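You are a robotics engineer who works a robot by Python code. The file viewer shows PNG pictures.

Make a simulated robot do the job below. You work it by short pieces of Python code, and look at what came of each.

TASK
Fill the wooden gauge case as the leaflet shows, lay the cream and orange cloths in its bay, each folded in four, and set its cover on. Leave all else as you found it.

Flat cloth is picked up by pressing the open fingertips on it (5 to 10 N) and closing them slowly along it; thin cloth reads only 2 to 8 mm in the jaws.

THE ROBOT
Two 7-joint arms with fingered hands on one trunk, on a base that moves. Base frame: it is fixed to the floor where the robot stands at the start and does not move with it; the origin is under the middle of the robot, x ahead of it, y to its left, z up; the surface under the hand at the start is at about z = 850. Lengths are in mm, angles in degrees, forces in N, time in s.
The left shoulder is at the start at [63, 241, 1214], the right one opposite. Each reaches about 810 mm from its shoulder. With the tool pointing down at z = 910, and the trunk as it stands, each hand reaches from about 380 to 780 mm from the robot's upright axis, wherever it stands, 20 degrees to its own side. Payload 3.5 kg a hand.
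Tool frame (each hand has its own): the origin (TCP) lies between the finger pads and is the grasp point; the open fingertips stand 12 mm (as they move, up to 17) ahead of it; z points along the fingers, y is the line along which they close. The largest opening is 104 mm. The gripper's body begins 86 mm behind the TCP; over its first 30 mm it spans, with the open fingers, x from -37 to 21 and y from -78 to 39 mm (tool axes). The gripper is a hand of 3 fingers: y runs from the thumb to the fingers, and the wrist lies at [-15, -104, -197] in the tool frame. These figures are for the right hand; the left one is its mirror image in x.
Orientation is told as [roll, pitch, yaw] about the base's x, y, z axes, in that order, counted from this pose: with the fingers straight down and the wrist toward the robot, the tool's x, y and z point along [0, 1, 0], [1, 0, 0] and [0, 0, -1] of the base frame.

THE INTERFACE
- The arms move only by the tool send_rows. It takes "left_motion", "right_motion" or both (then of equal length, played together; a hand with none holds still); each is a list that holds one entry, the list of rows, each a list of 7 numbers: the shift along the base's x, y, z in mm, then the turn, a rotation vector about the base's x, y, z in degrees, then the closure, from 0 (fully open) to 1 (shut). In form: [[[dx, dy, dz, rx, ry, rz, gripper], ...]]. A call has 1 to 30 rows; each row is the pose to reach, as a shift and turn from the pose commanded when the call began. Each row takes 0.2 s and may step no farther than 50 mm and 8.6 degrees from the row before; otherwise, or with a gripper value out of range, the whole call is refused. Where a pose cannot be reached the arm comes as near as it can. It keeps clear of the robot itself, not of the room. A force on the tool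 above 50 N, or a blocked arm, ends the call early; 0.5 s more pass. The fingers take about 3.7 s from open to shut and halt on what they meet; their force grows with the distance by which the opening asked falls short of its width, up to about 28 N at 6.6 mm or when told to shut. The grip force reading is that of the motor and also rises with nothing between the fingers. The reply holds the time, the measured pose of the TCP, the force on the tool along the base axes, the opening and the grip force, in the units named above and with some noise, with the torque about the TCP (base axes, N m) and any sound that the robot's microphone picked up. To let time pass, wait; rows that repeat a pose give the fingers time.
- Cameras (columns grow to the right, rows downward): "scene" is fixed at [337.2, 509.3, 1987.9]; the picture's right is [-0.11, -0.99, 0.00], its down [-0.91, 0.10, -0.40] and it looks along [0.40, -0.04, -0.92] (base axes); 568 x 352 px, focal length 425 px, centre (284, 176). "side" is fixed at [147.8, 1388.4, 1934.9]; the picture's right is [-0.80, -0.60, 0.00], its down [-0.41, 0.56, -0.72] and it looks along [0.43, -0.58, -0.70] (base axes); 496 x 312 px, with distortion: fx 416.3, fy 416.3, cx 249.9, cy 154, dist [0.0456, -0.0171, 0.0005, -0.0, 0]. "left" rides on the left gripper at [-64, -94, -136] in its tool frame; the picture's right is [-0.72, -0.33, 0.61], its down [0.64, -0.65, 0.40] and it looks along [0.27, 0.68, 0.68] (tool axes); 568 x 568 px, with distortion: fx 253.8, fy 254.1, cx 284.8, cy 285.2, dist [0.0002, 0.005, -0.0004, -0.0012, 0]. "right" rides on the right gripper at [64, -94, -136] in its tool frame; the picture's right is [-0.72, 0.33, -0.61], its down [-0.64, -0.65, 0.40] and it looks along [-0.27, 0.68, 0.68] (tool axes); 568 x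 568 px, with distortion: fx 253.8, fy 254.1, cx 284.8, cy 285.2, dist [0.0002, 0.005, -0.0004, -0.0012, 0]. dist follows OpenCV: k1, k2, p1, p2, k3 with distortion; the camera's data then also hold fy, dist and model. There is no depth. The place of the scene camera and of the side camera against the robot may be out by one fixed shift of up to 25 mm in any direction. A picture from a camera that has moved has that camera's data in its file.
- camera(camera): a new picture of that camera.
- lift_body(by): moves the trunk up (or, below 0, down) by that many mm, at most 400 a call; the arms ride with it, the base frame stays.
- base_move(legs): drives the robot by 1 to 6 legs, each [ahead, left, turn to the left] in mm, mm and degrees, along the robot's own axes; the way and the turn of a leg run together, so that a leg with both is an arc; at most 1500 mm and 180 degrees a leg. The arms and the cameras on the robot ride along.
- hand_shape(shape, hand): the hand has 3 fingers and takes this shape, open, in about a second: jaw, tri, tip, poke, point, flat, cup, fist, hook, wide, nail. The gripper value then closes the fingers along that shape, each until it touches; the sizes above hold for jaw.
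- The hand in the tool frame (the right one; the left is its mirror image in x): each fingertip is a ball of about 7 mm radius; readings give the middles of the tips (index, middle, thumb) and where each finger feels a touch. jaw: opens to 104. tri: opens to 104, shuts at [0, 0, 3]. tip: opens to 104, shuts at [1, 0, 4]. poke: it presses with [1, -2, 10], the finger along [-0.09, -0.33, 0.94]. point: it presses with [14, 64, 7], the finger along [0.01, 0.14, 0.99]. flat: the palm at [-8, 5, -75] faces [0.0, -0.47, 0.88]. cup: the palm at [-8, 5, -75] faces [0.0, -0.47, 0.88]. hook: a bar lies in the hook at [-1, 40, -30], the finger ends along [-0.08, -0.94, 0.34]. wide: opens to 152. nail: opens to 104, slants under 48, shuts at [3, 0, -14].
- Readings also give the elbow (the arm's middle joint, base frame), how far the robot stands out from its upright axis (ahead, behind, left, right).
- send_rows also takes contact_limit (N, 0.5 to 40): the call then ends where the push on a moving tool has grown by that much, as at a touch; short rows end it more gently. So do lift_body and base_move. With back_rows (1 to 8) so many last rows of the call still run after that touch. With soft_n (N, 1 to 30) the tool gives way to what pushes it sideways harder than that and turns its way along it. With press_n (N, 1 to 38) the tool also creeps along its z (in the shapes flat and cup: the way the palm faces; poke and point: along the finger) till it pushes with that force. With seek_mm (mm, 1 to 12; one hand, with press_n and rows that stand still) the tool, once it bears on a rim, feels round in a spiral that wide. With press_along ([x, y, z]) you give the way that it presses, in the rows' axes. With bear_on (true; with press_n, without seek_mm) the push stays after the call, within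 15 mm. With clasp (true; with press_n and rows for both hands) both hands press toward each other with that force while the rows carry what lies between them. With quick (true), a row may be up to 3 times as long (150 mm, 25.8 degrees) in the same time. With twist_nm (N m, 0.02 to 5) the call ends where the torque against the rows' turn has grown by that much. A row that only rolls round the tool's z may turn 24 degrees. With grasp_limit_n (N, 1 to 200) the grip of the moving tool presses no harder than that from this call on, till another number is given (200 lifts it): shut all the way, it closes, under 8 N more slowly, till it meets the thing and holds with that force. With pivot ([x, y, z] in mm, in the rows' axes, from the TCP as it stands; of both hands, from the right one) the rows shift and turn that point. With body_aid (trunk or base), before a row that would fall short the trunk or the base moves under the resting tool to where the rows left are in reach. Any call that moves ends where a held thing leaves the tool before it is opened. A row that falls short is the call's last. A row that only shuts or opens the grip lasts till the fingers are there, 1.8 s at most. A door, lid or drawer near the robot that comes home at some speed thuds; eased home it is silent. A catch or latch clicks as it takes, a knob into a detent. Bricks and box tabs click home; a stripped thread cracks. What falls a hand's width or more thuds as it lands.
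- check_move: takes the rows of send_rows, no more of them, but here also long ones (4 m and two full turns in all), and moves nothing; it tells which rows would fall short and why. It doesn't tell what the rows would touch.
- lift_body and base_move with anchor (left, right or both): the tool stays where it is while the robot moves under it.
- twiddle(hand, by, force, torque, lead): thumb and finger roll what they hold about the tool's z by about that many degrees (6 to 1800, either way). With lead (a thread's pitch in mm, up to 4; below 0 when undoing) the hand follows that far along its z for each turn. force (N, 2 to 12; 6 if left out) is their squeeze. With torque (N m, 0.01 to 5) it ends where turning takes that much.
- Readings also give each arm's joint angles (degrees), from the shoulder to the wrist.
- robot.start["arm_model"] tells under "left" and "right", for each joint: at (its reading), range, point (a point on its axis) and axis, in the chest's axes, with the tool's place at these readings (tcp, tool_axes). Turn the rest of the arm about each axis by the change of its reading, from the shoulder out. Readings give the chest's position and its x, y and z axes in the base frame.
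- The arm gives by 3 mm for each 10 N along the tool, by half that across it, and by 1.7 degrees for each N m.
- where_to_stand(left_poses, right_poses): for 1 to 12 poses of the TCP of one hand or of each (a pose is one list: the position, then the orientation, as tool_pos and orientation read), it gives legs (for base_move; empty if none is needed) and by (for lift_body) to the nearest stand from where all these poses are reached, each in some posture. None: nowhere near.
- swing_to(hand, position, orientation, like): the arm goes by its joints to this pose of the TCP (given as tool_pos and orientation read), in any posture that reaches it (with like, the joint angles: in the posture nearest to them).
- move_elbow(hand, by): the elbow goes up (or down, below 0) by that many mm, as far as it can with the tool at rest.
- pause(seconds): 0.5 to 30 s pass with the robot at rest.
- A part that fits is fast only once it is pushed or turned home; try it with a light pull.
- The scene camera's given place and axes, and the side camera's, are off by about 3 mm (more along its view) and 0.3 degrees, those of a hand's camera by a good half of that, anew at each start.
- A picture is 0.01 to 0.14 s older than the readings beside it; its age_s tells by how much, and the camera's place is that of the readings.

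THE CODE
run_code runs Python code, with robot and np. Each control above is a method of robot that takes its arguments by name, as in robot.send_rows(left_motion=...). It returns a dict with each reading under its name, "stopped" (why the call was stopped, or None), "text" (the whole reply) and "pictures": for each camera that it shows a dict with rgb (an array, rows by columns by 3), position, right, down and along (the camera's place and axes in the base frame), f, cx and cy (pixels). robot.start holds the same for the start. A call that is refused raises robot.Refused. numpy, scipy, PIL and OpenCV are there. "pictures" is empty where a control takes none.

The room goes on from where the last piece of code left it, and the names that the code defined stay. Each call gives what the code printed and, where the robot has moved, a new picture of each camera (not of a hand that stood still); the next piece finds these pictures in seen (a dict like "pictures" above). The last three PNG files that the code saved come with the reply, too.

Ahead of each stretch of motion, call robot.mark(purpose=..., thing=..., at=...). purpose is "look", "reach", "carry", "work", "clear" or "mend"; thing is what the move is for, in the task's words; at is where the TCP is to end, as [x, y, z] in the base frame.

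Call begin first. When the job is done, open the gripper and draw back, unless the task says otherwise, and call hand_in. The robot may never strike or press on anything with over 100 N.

Request:
begin()

```text
The code runs in /workdir/runs/start0.
clock: 0.0
left_tool_pos: [342.7, 378.4, 974.8]
left_orientation: [0.0, 0.0, -0.1]
left_ft_force: [0.0, 0.0, 0.0]
left_moment: [0.0, 0.0, 0.0]
left_finger_gap: 103.7
left_grasp_force: 0.1
left_shape: jaw
left_fingertips: [[-6.7, 58.4, 2.7], [11.2, 58.6, 4.5], [-0.8, -58.6, 2.3]]
left_joint angles: [-17.0, 49.1, 35.0, 143.6, 53.5, -87.6, 22.6]
left_elbow: [9.0, 479.0, 1035.0]
right_tool_pos: [468.9, 62.9, 1000.4]
right_orientation: [0.0, 0.0, -0.1]
right_ft_force: [0.0, 0.0, 0.0]
right_moment: [0.0, 0.0, 0.0]
right_finger_gap: 103.7
right_grasp_force: 0.0
right_shape: jaw
right_fingertips: [[6.3, 57.1, 2.7], [-10.3, 59.7, 4.8], [0.2, -58.6, 1.3]]
right_joint angles: [88.3, 3.5, -84.8, 99.8, -134.9, 98.2, -89.2]
right_elbow: [363.0, -231.0, 1172.0]
trunk travel left (down, up): [-311.0, 443.0]
robot x, y, heading: [4.8, 2.7, -0.2]
stands out: [540.0, 240.0, 550.0, 300.0]
chest position: [42.8, 0.0, 1216.6]
chest axes: [[0.9929, 0.0, -0.1189], [0.0, 1.0, 0.0], [0.1189, 0.0, 0.9929]]
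at 0 s; pictures: scene, right, left, side
```

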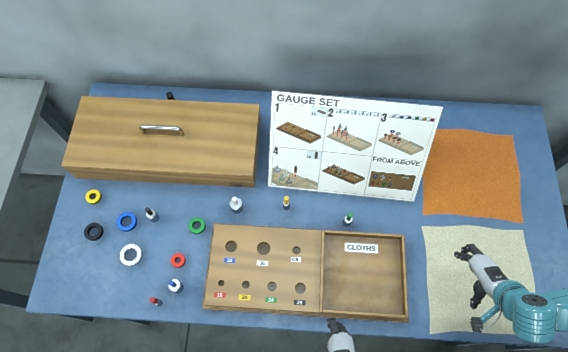

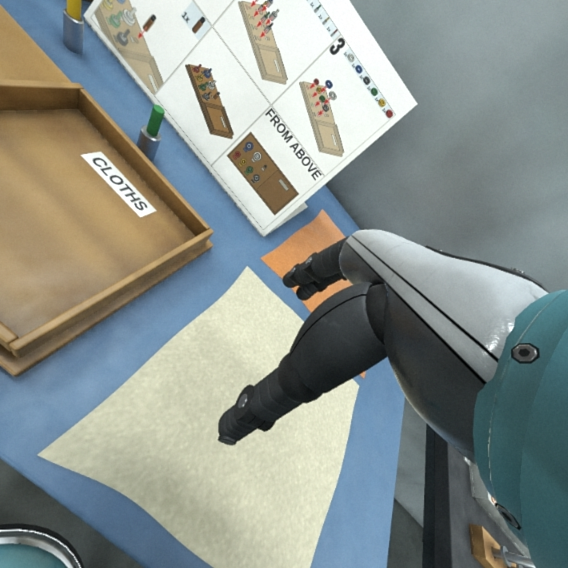

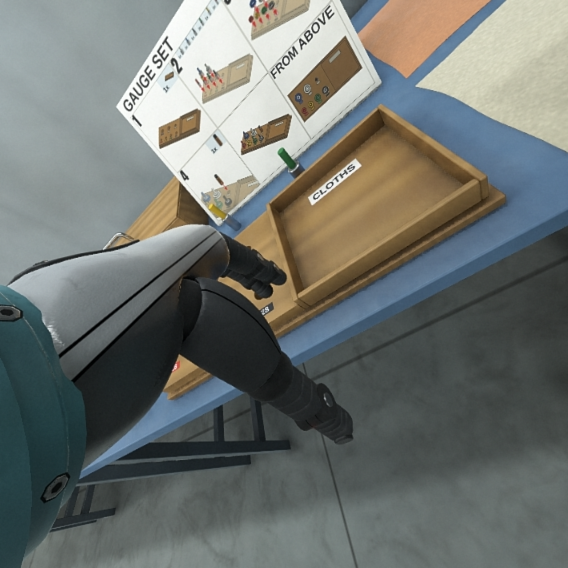

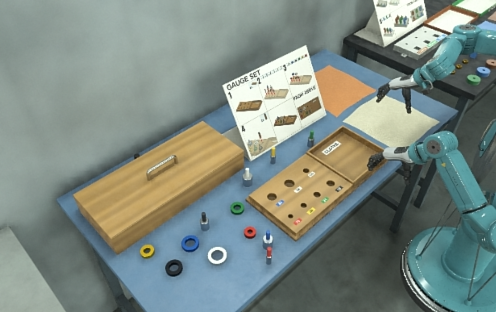

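```python
from PIL import Image
import cv2, json
S=robot.start
print(S.keys())
for k,v in S['pictures'].items():
    print(k,{a:(b if a!='rgb' else b.shape) for a,b in v.items()})
def crop(p,box,s,name):
    im=Image.fromarray(p['rgb'] if isinstance(p,dict) else p).crop(box)
    im=im.resize((int(im.width*s),int(im.height*s)),Image.LANCZOS); im.save(name)
P0=S['pictures']
crop(P0['scene'],(260,80,450,210),6,'a.png')
crop(P0['scene'],(60,170,420,330),4,'b.png')
crop(P0['right'],(60,0,430,250),3.5,'c.png')
print(json.dumps(S['arm_model'],default=str))
```

```text
dict_keys(['stopped', 'text', 'clock', 'left_tool_pos', 'left_orientation', 'left_ft_force', 'left_moment', 'left_finger_gap', 'left_grasp_force', 'left_shape', 'left_fingertips', 'left_joint angles', 'left_elbow', 'right_tool_pos', 'right_orientation', 'right_ft_force', 'right_moment', 'right_finger_gap', 'right_grasp_force', 'right_shape', 'right_fingertips', 'right_joint angles', 'right_elbow', 'trunk travel left (down, up)', 'robot x, y, heading', 'stands out', 'chest position', 'chest axes', 'pictures', 'arm_model'])
scene {'position': array([ 337.2,  509.3, 1987.9]), 'right': array([-0.1059, -0.9944,  0.    ]), 'down': array([-0.9107,  0.097 , -0.4016]), 'along': array([ 0.3993, -0.0425, -0.9158]), 'f': 425.1, 'cx': 284.0, 'cy': 176.0, 'age_s': 0.094, 'rgb': (352, 568, 3)}
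right {'position': array([ 373.6,  127.9, 1135.3]), 'right': array([ 0.3243, -0.7184,  0.6154]), 'down': array([-0.6529, -0.6407, -0.4039]), 'along': array([ 0.6845, -0.2708, -0.6769]), 'f': 253.8, 'cx': 284.8, 'cy': 285.2, 'fy': 254.1, 'dist': array([ 0.0002,  0.005 , -0.0004, -0.0012,  0.    ]), 'model': 'radial', 'age_s': 0.086, 'rgb': (568, 568, 3)}
left {'position': array([ 248.6,  315. , 1111.3]), 'right': array([-0.3265, -0.7193, -0.6132]), 'down': array([-0.6512,  0.6414, -0.4056]), 'along': array([ 0.6851,  0.2668, -0.6778]), 'f': 253.8, 'cx': 284.8, 'cy': 285.2, 'fy': 254.1, 'dist': array([ 0.0002,  0.005 , -0.0004, -0.0012,  0.    ]), 'model': 'radial', 'age_s': 0.092, 'rgb': (568, 568, 3)}
side {'position': array([ 147.8, 1388.4, 1934.9]), 'right': array([-0.8033, -0.5956,  0.    ]), 'down': array([-0.4141,  0.5585, -0.7187]), 'along': array([ 0.4281, -0.5774, -0.6953]), 'f': 416.3, 'cx': 249.9, 'cy': 154.0, 'fy': 416.3, 'dist': array([ 0.0456, -0.0171,  0.0005, -0.    ,  0.    ]), 'model': 'radial', 'age_s': 0.079, 'rgb': (312, 496, 3)}
{"left": {"at": [-16.97, 49.06, 35.04, 143.62, 53.5, -87.63, 22.59], "range": [[-66.0, 170.0], [-23.0, 147.0], [-147.0, 147.0], [2.0, 144.0], [-164.0, 164.0], [-115.0, 115.0], [-172.0, 172.0]], "point": [[20.0, 173.5, 0.0], [20.0, 240.5, 0.0], [2.7, 308.9, -56.7], [-11.6, 479.2, -184.0], [68.0, 466.4, -136.3], [199.3, 393.5, -21.1], [237.4, 393.5, -60.8]], "axis": [[0.0, -1.0, 0.0], [0.9565, 0.0, -0.2919], [0.1913, -0.7554, 0.6268], [0.3686, -0.5365, -0.7591], [-0.6936, 0.385, -0.6089], [-0.2783, -0.9228, -0.2665], [-0.6926, 0.0006, 0.7213]], "slides": [false, false, false, false, false, false, false], "tcp": [326.5, 378.4, -204.5], "tool_axes": [[0.0014, 1.0, 0.0005], [0.9929, -0.0014, 0.119], [0.119, 0.0003, -0.9929]]}, "right":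 {"at": [88.32, 3.55, -84.75, 99.83, -134.86, 98.2, -89.25], "range": [[-66.0, 170.0], [-23.0, 147.0], [-147.0, 147.0], [2.0, 144.0], [-164.0, 164.0], [-115.0, 115.0], [-172.0, 172.0]], "point": [[20.0, -173.5, 0.0], [20.0, -240.5, 0.0], [110.3, -246.1, -2.7], [322.7, -230.6, -6.3], [341.8, -139.3, 1.7], [321.5, 48.1, 19.3], [359.6, 48.0, -20.4]], "axis": [[0.0, -1.0, 0.0], [-0.0294, 0.0, -0.9996], [0.9977, -0.0618, -0.0293], [0.0236, -0.0913, 0.9955], [-0.107, 0.9899, 0.0933], [-0.7211, -0.0127, -0.6927], [0.6927, -0.0013, -0.7212]], "slides": [false, false, false, false, false, false, false], "tcp": [448.7, 62.9, -164.1], "tool_axes": [[0.0012, 1.0, -0.0006], [0.9929, -0.0011, 0.1192], [0.1192, -0.0007, -0.9929]]}}
at 0 s; pictures: a.png, b.png, c.png
```

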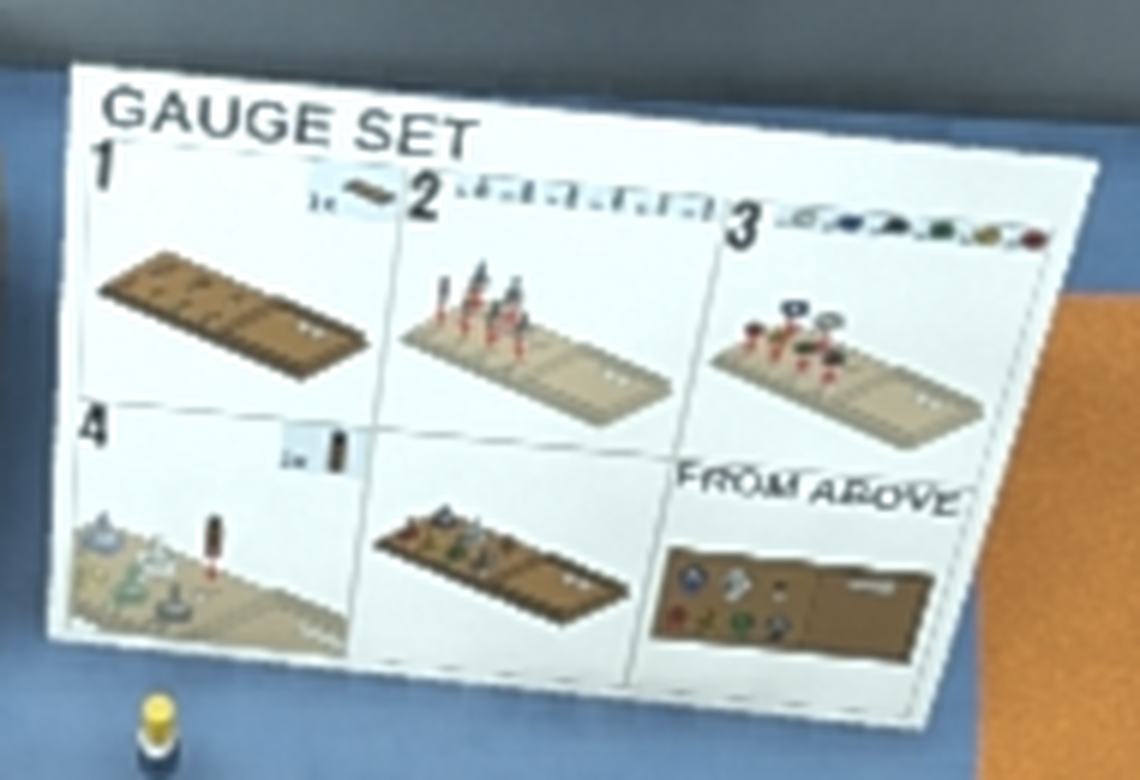

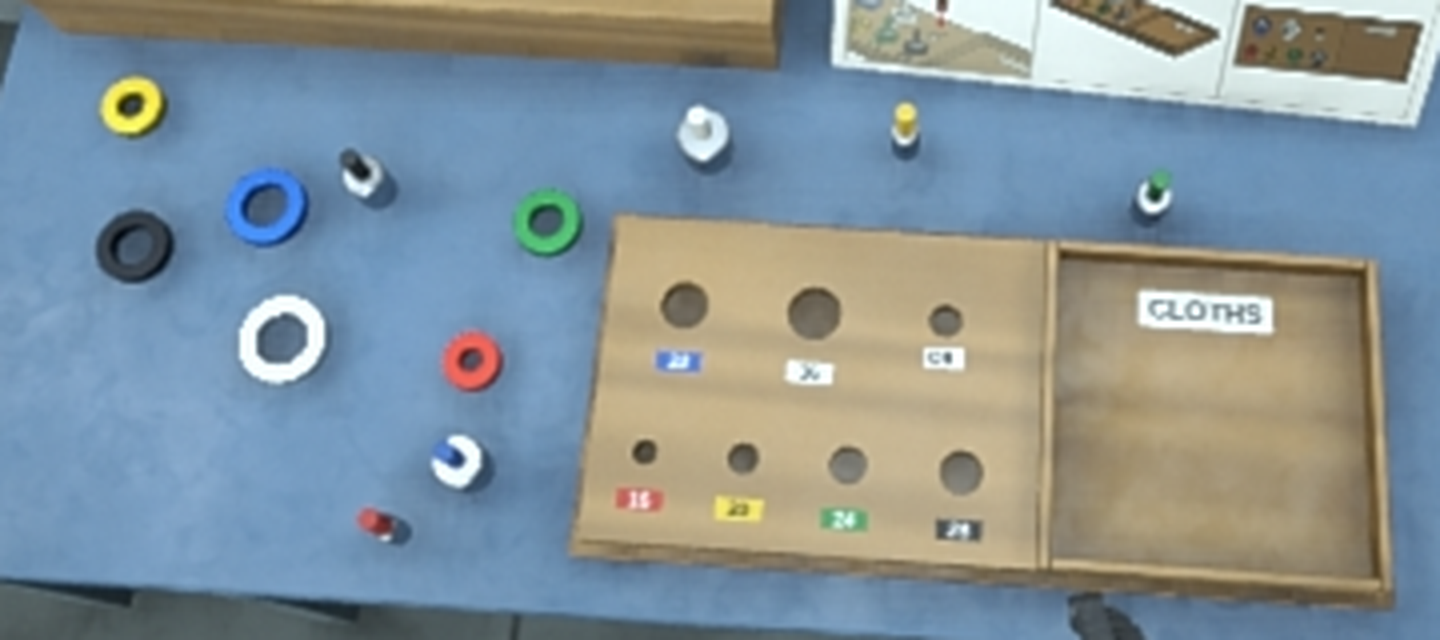

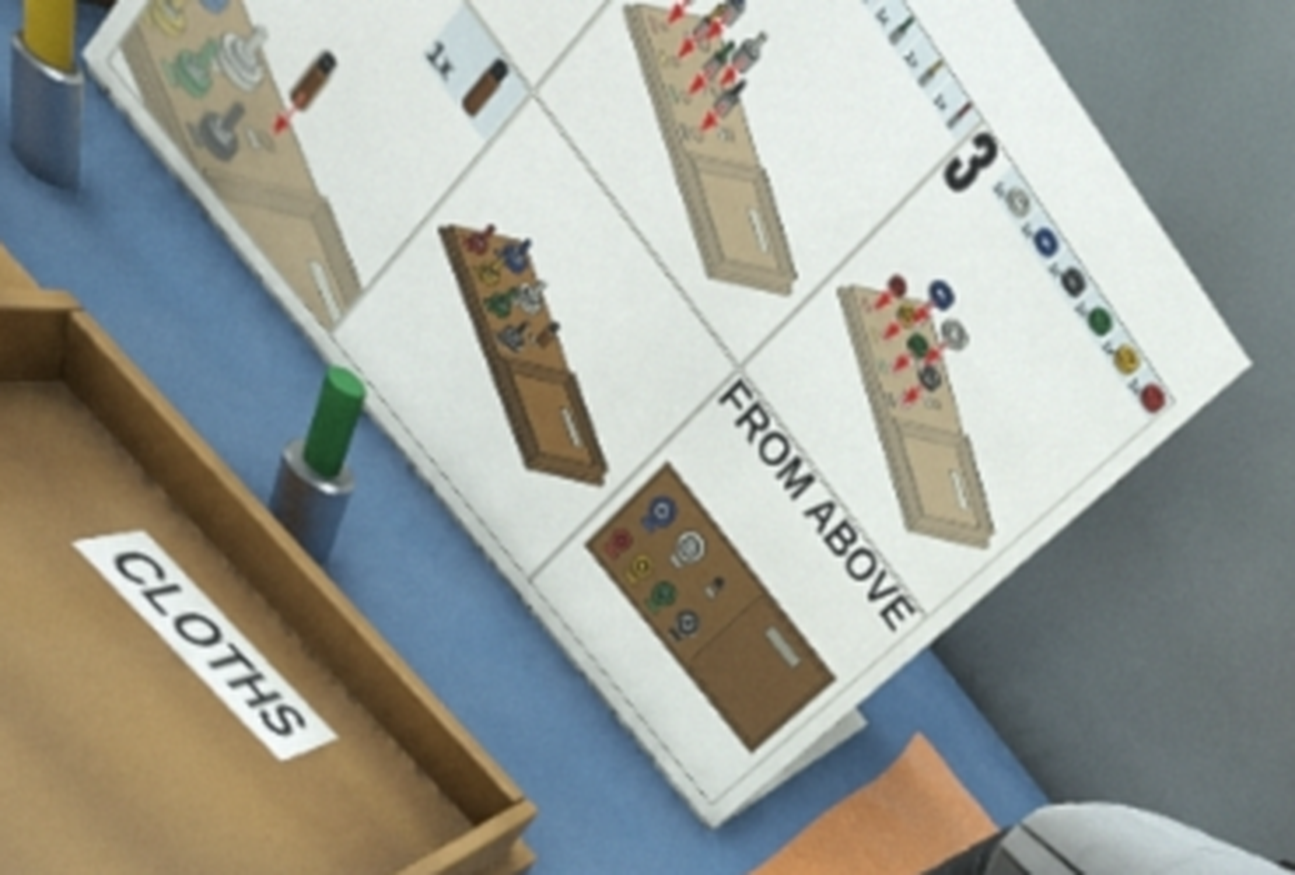

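```python
crop(P0['scene'],(50,70,290,200),5,'a.png')
crop(P0['side'],(50,90,330,290),5,'b.png')
crop(P0['left'],(100,0,400,240),4.5,'c.png')
```

```text
at 0 s; pictures: a.png, b.png, c.png
```

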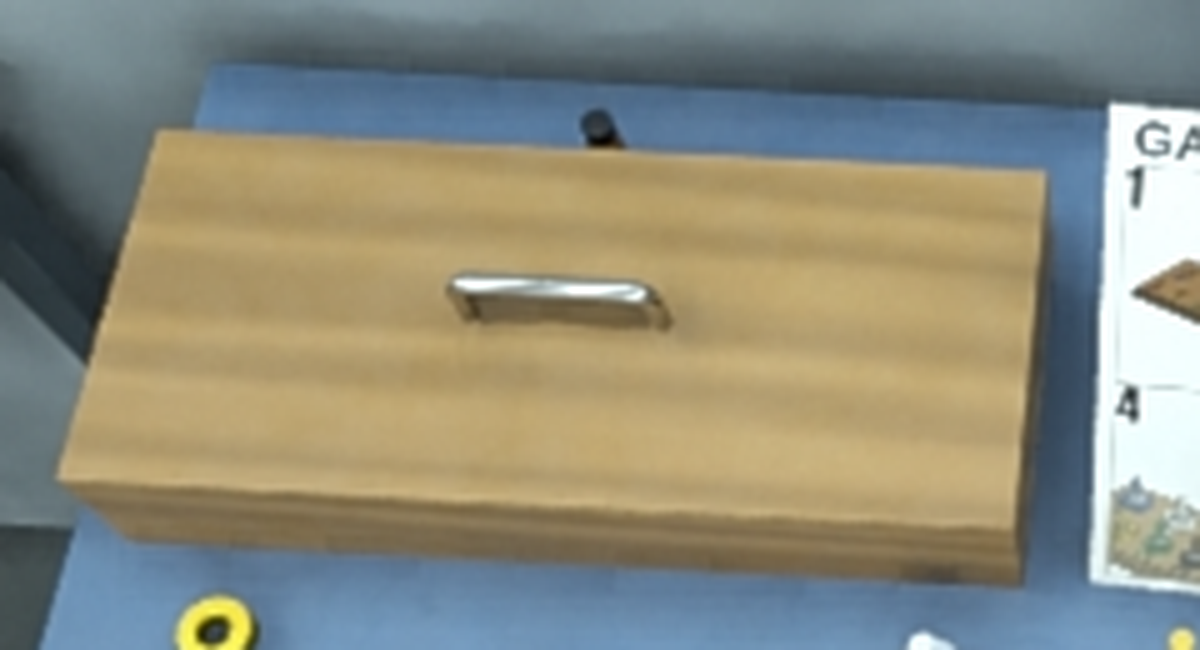

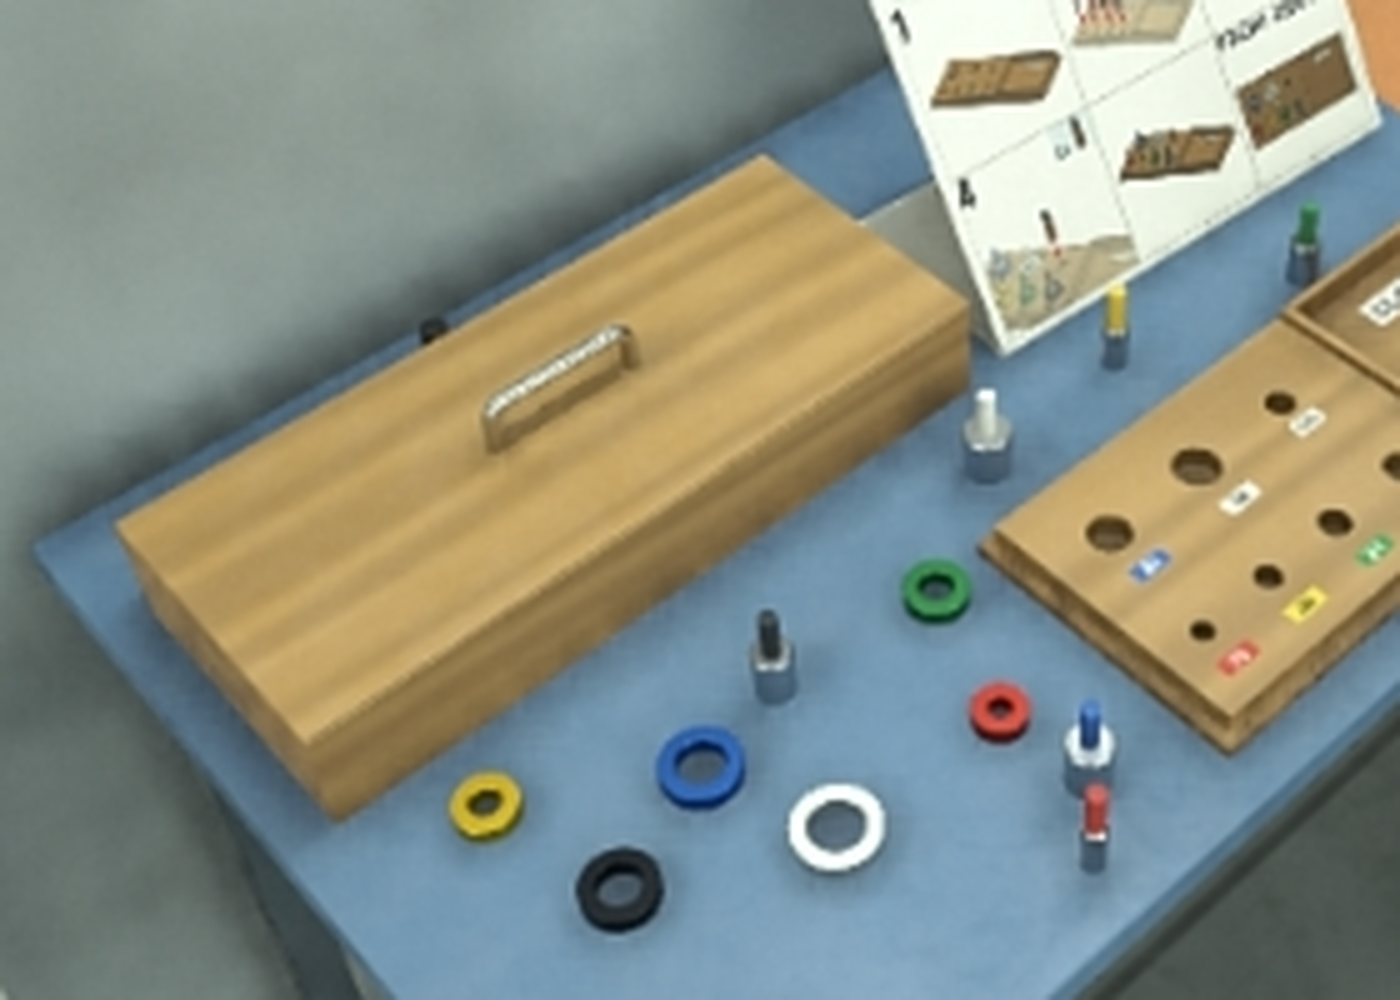

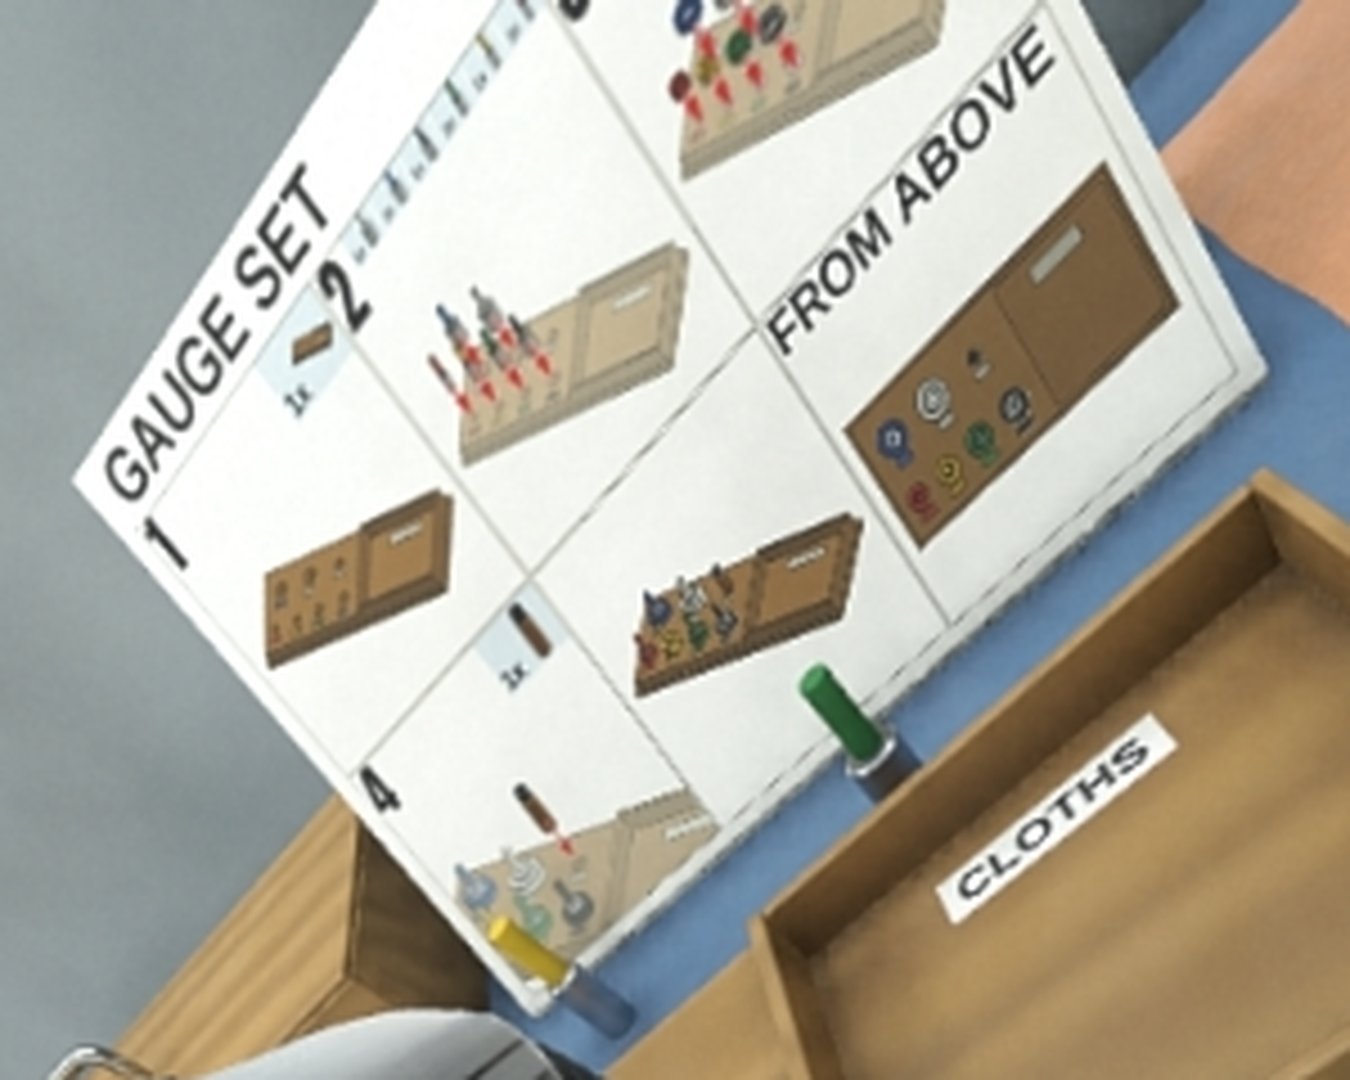

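```python
import time
from scipy.spatial.transform import Rotation as Rot
from scipy.optimize import least_squares
def snap(cam,n=1):
    ims=[]
    for i in range(n):
        r=robot.camera(camera=cam); p=r['pictures'][cam]; ims.append(p['rgb'].astype(np.float32))
    p=dict(p); p['rgb']=np.clip(np.mean(ims,0)+0.5,0,255).astype(np.uint8); p['f32']=np.mean(ims,0)
    return p
def Kd(p):
    K=np.array([[p['f'],0,p['cx']],[0,p.get('fy',p['f']),p['cy']],[0,0,1.]])
    return K,np.array(p.get('dist',np.zeros(5)),float)
def Rc(p):
    R=np.array([p['right'],p['down'],p['along']],float)
    u,s,vt=np.linalg.svd(R); return u@vt
def proj(p,X):
    X=np.atleast_2d(np.array(X,float)); K,d=Kd(p)
    Y=(X-p['position'])@Rc(p).T
    x=Y[:,0]/Y[:,2]; y=Y[:,1]/Y[:,2]; r2=x*x+y*y
    k1,k2,p1,p2,k3=d
    a=1+k1*r2+k2*r2*r2+k3*r2**3
    xd=x*a+2*p1*x*y+p2*(r2+2*x*x); yd=y*a+p1*(r2+2*y*y)+2*p2*x*y
    return np.c_[K[0,0]*xd+K[0,2],K[1,1]*yd+K[1,2]]
def ray(p,uv):
    K,d=Kd(p); uv=np.array(uv,float).reshape(-1,1,2)
    n=cv2.undistortPoints(uv,K,d).reshape(-1,2)
    v=np.c_[n,np.ones(len(n))]@Rc(p)
    return v/np.linalg.norm(v,axis=1,keepdims=True)
def onz(p,uv,z):
    v=ray(p,uv); t=(z-p['position'][2])/v[:,2]
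    o=p['position']+v*t[:,None]
    return o[0] if len(o)==1 else o
def tri(obs):
    A=np.zeros((3,3));b=np.zeros(3)
    for p,uv in obs:
        v=ray(p,uv)[0]; M=np.eye(3)-np.outer(v,v); A+=M;b+=M@p['position']
    X=np.linalg.solve(A,b)
    return X,[np.round(proj(p,X)[0]-uv,1) for p,uv in obs]
np.set_printoptions(precision=1,suppress=True,linewidth=150)
A={c:snap(c,8) for c in ['scene','side','left','right']}
from PIL import ImageDraw
def gcrop(p,box,s,name,step=10,pts=None,polys=None):
    im=Image.fromarray(p['rgb']).crop(box)
    im=im.resize((int(im.width*s),int(im.height*s)),Image.BICUBIC); d=ImageDraw.Draw(im)
    f=lambda u,v:((u+0.5-box[0])*s,(v+0.5-box[1])*s)
    if step:
        for u in range((box[0]//step+1)*step,box[2],step):
            x=f(u,0)[0]; d.line([x,0,x,8],fill=(255,255,0)); d.text((x+2,8),str(u),fill=(255,255,0))
        for v in range((box[1]//step+1)*step,box[3],step):
            y=f(0,v)[1]; d.line([0,y,8,y],fill=(255,255,0)); d.text((9,y-5),str(v),fill=(255,255,0))
    if pts is not None:
        for u,v in pts:
            x,y=f(u,v); d.line([x-5,y,x+5,y],fill=(255,0,255)); d.line([x,y-5,x,y+5],fill=(255,0,255))
    if polys is not None:
        for pl in polys:
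            d.line([f(u,v) for u,v in pl],fill=(255,0,255))
    if name: im.save(name)
    return im
gcrop(A['scene'],(190,185,420,330),6,'a.png')
gcrop(A['side'],(230,110,400,250),8,'b.png')
gcrop(A['left'],(150,80,520,410),3.6,'c.png',20)
print(robot.camera(camera='scene')['text'])
```

```text
taken
at 0 s; pictures: a.png, b.png, c.png
```

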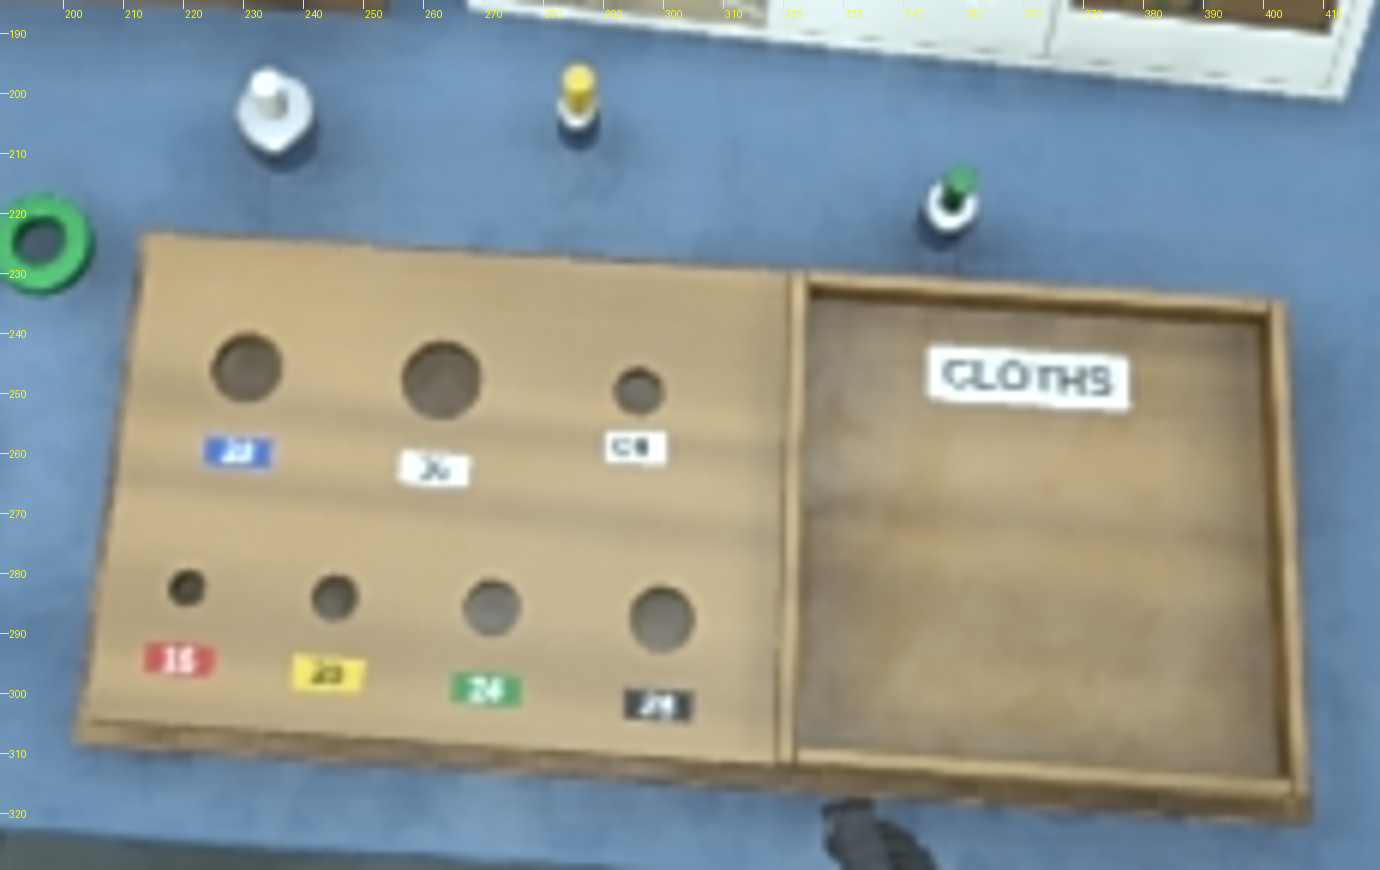

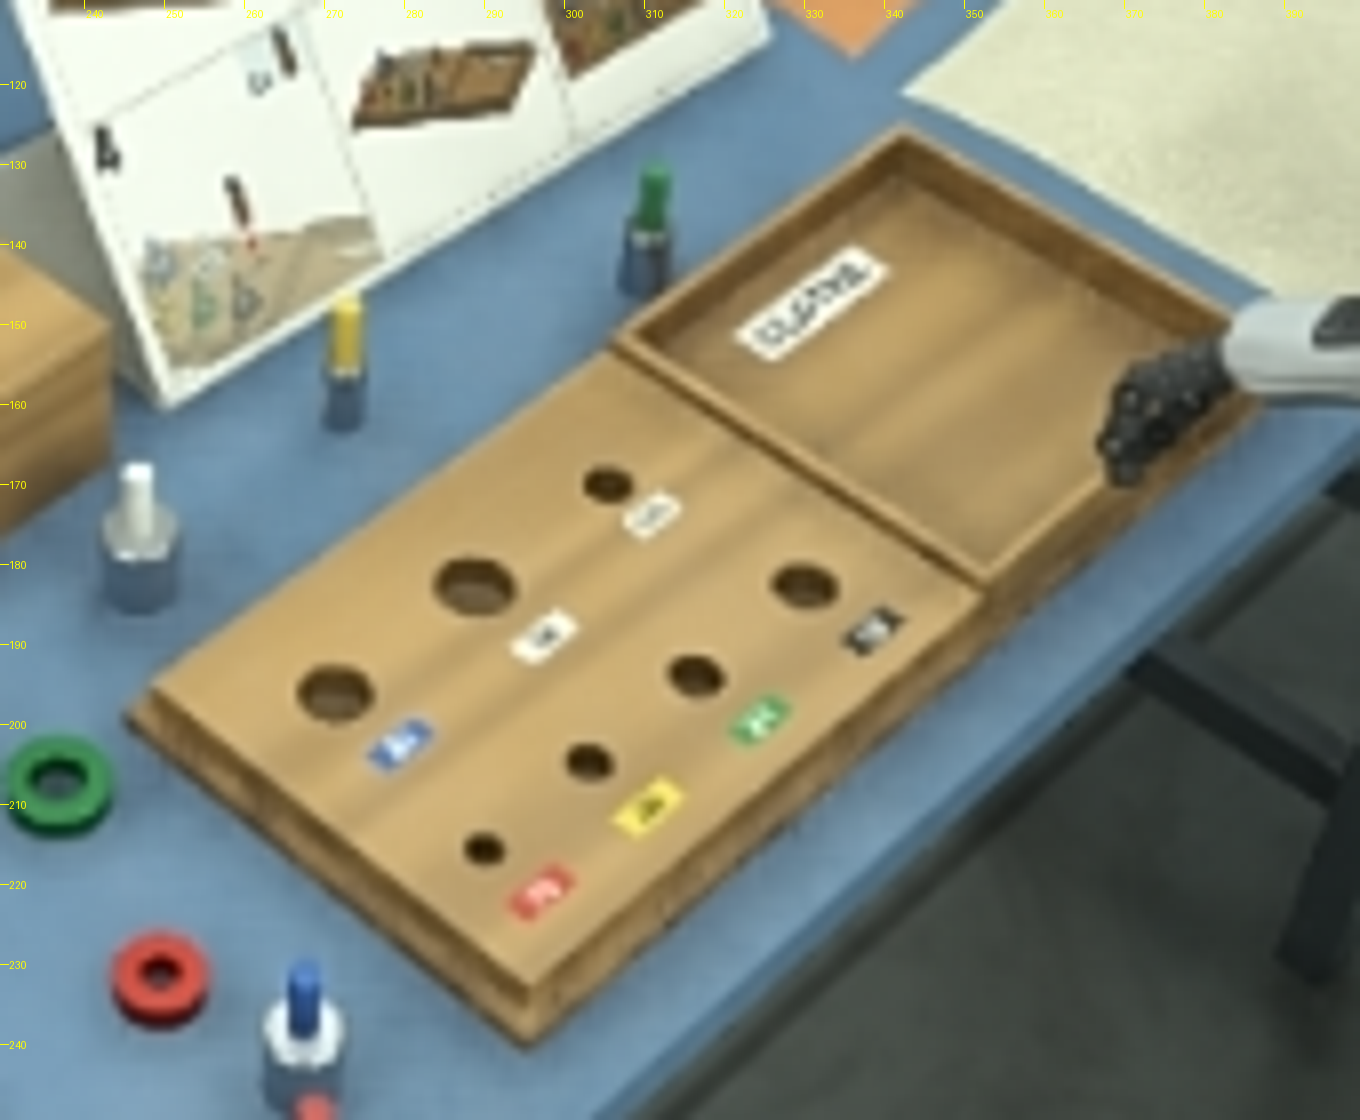

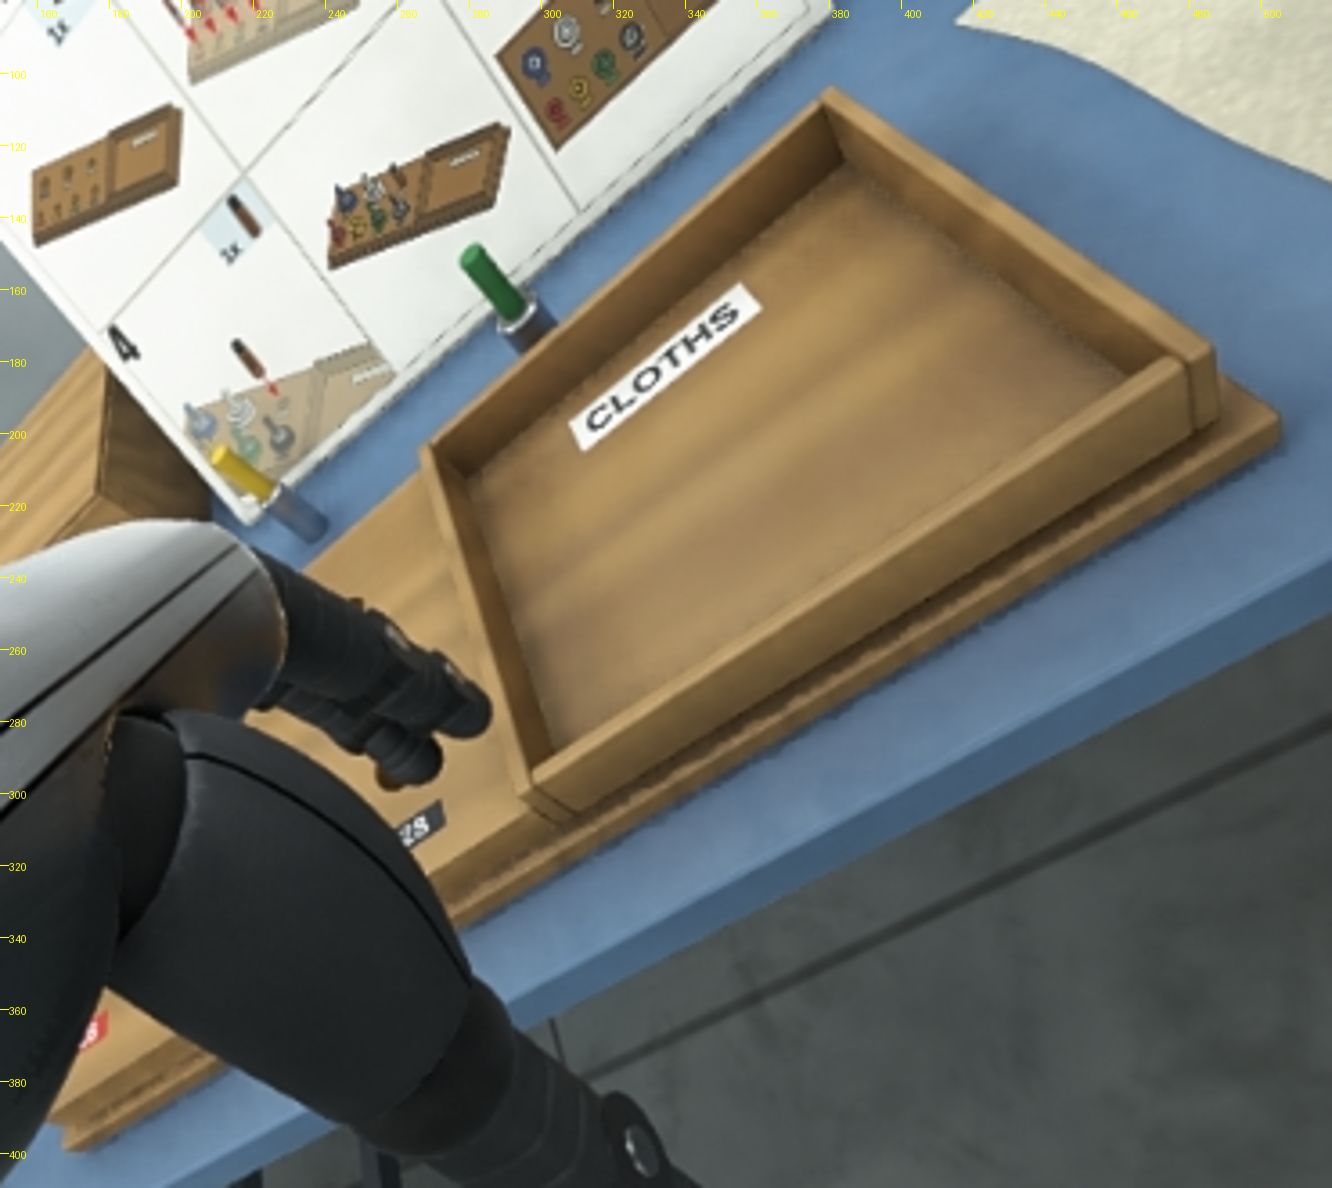

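```python
gcrop(A['right'],(0,0,380,400),3.3,'a.png',20)
gcrop(A['scene'],(400,90,568,352),5,'b.png')
gcrop(A['side'],(280,40,470,180),7,'c.png')
```

```text
at 0 s; pictures: a.png, b.png, c.png
```

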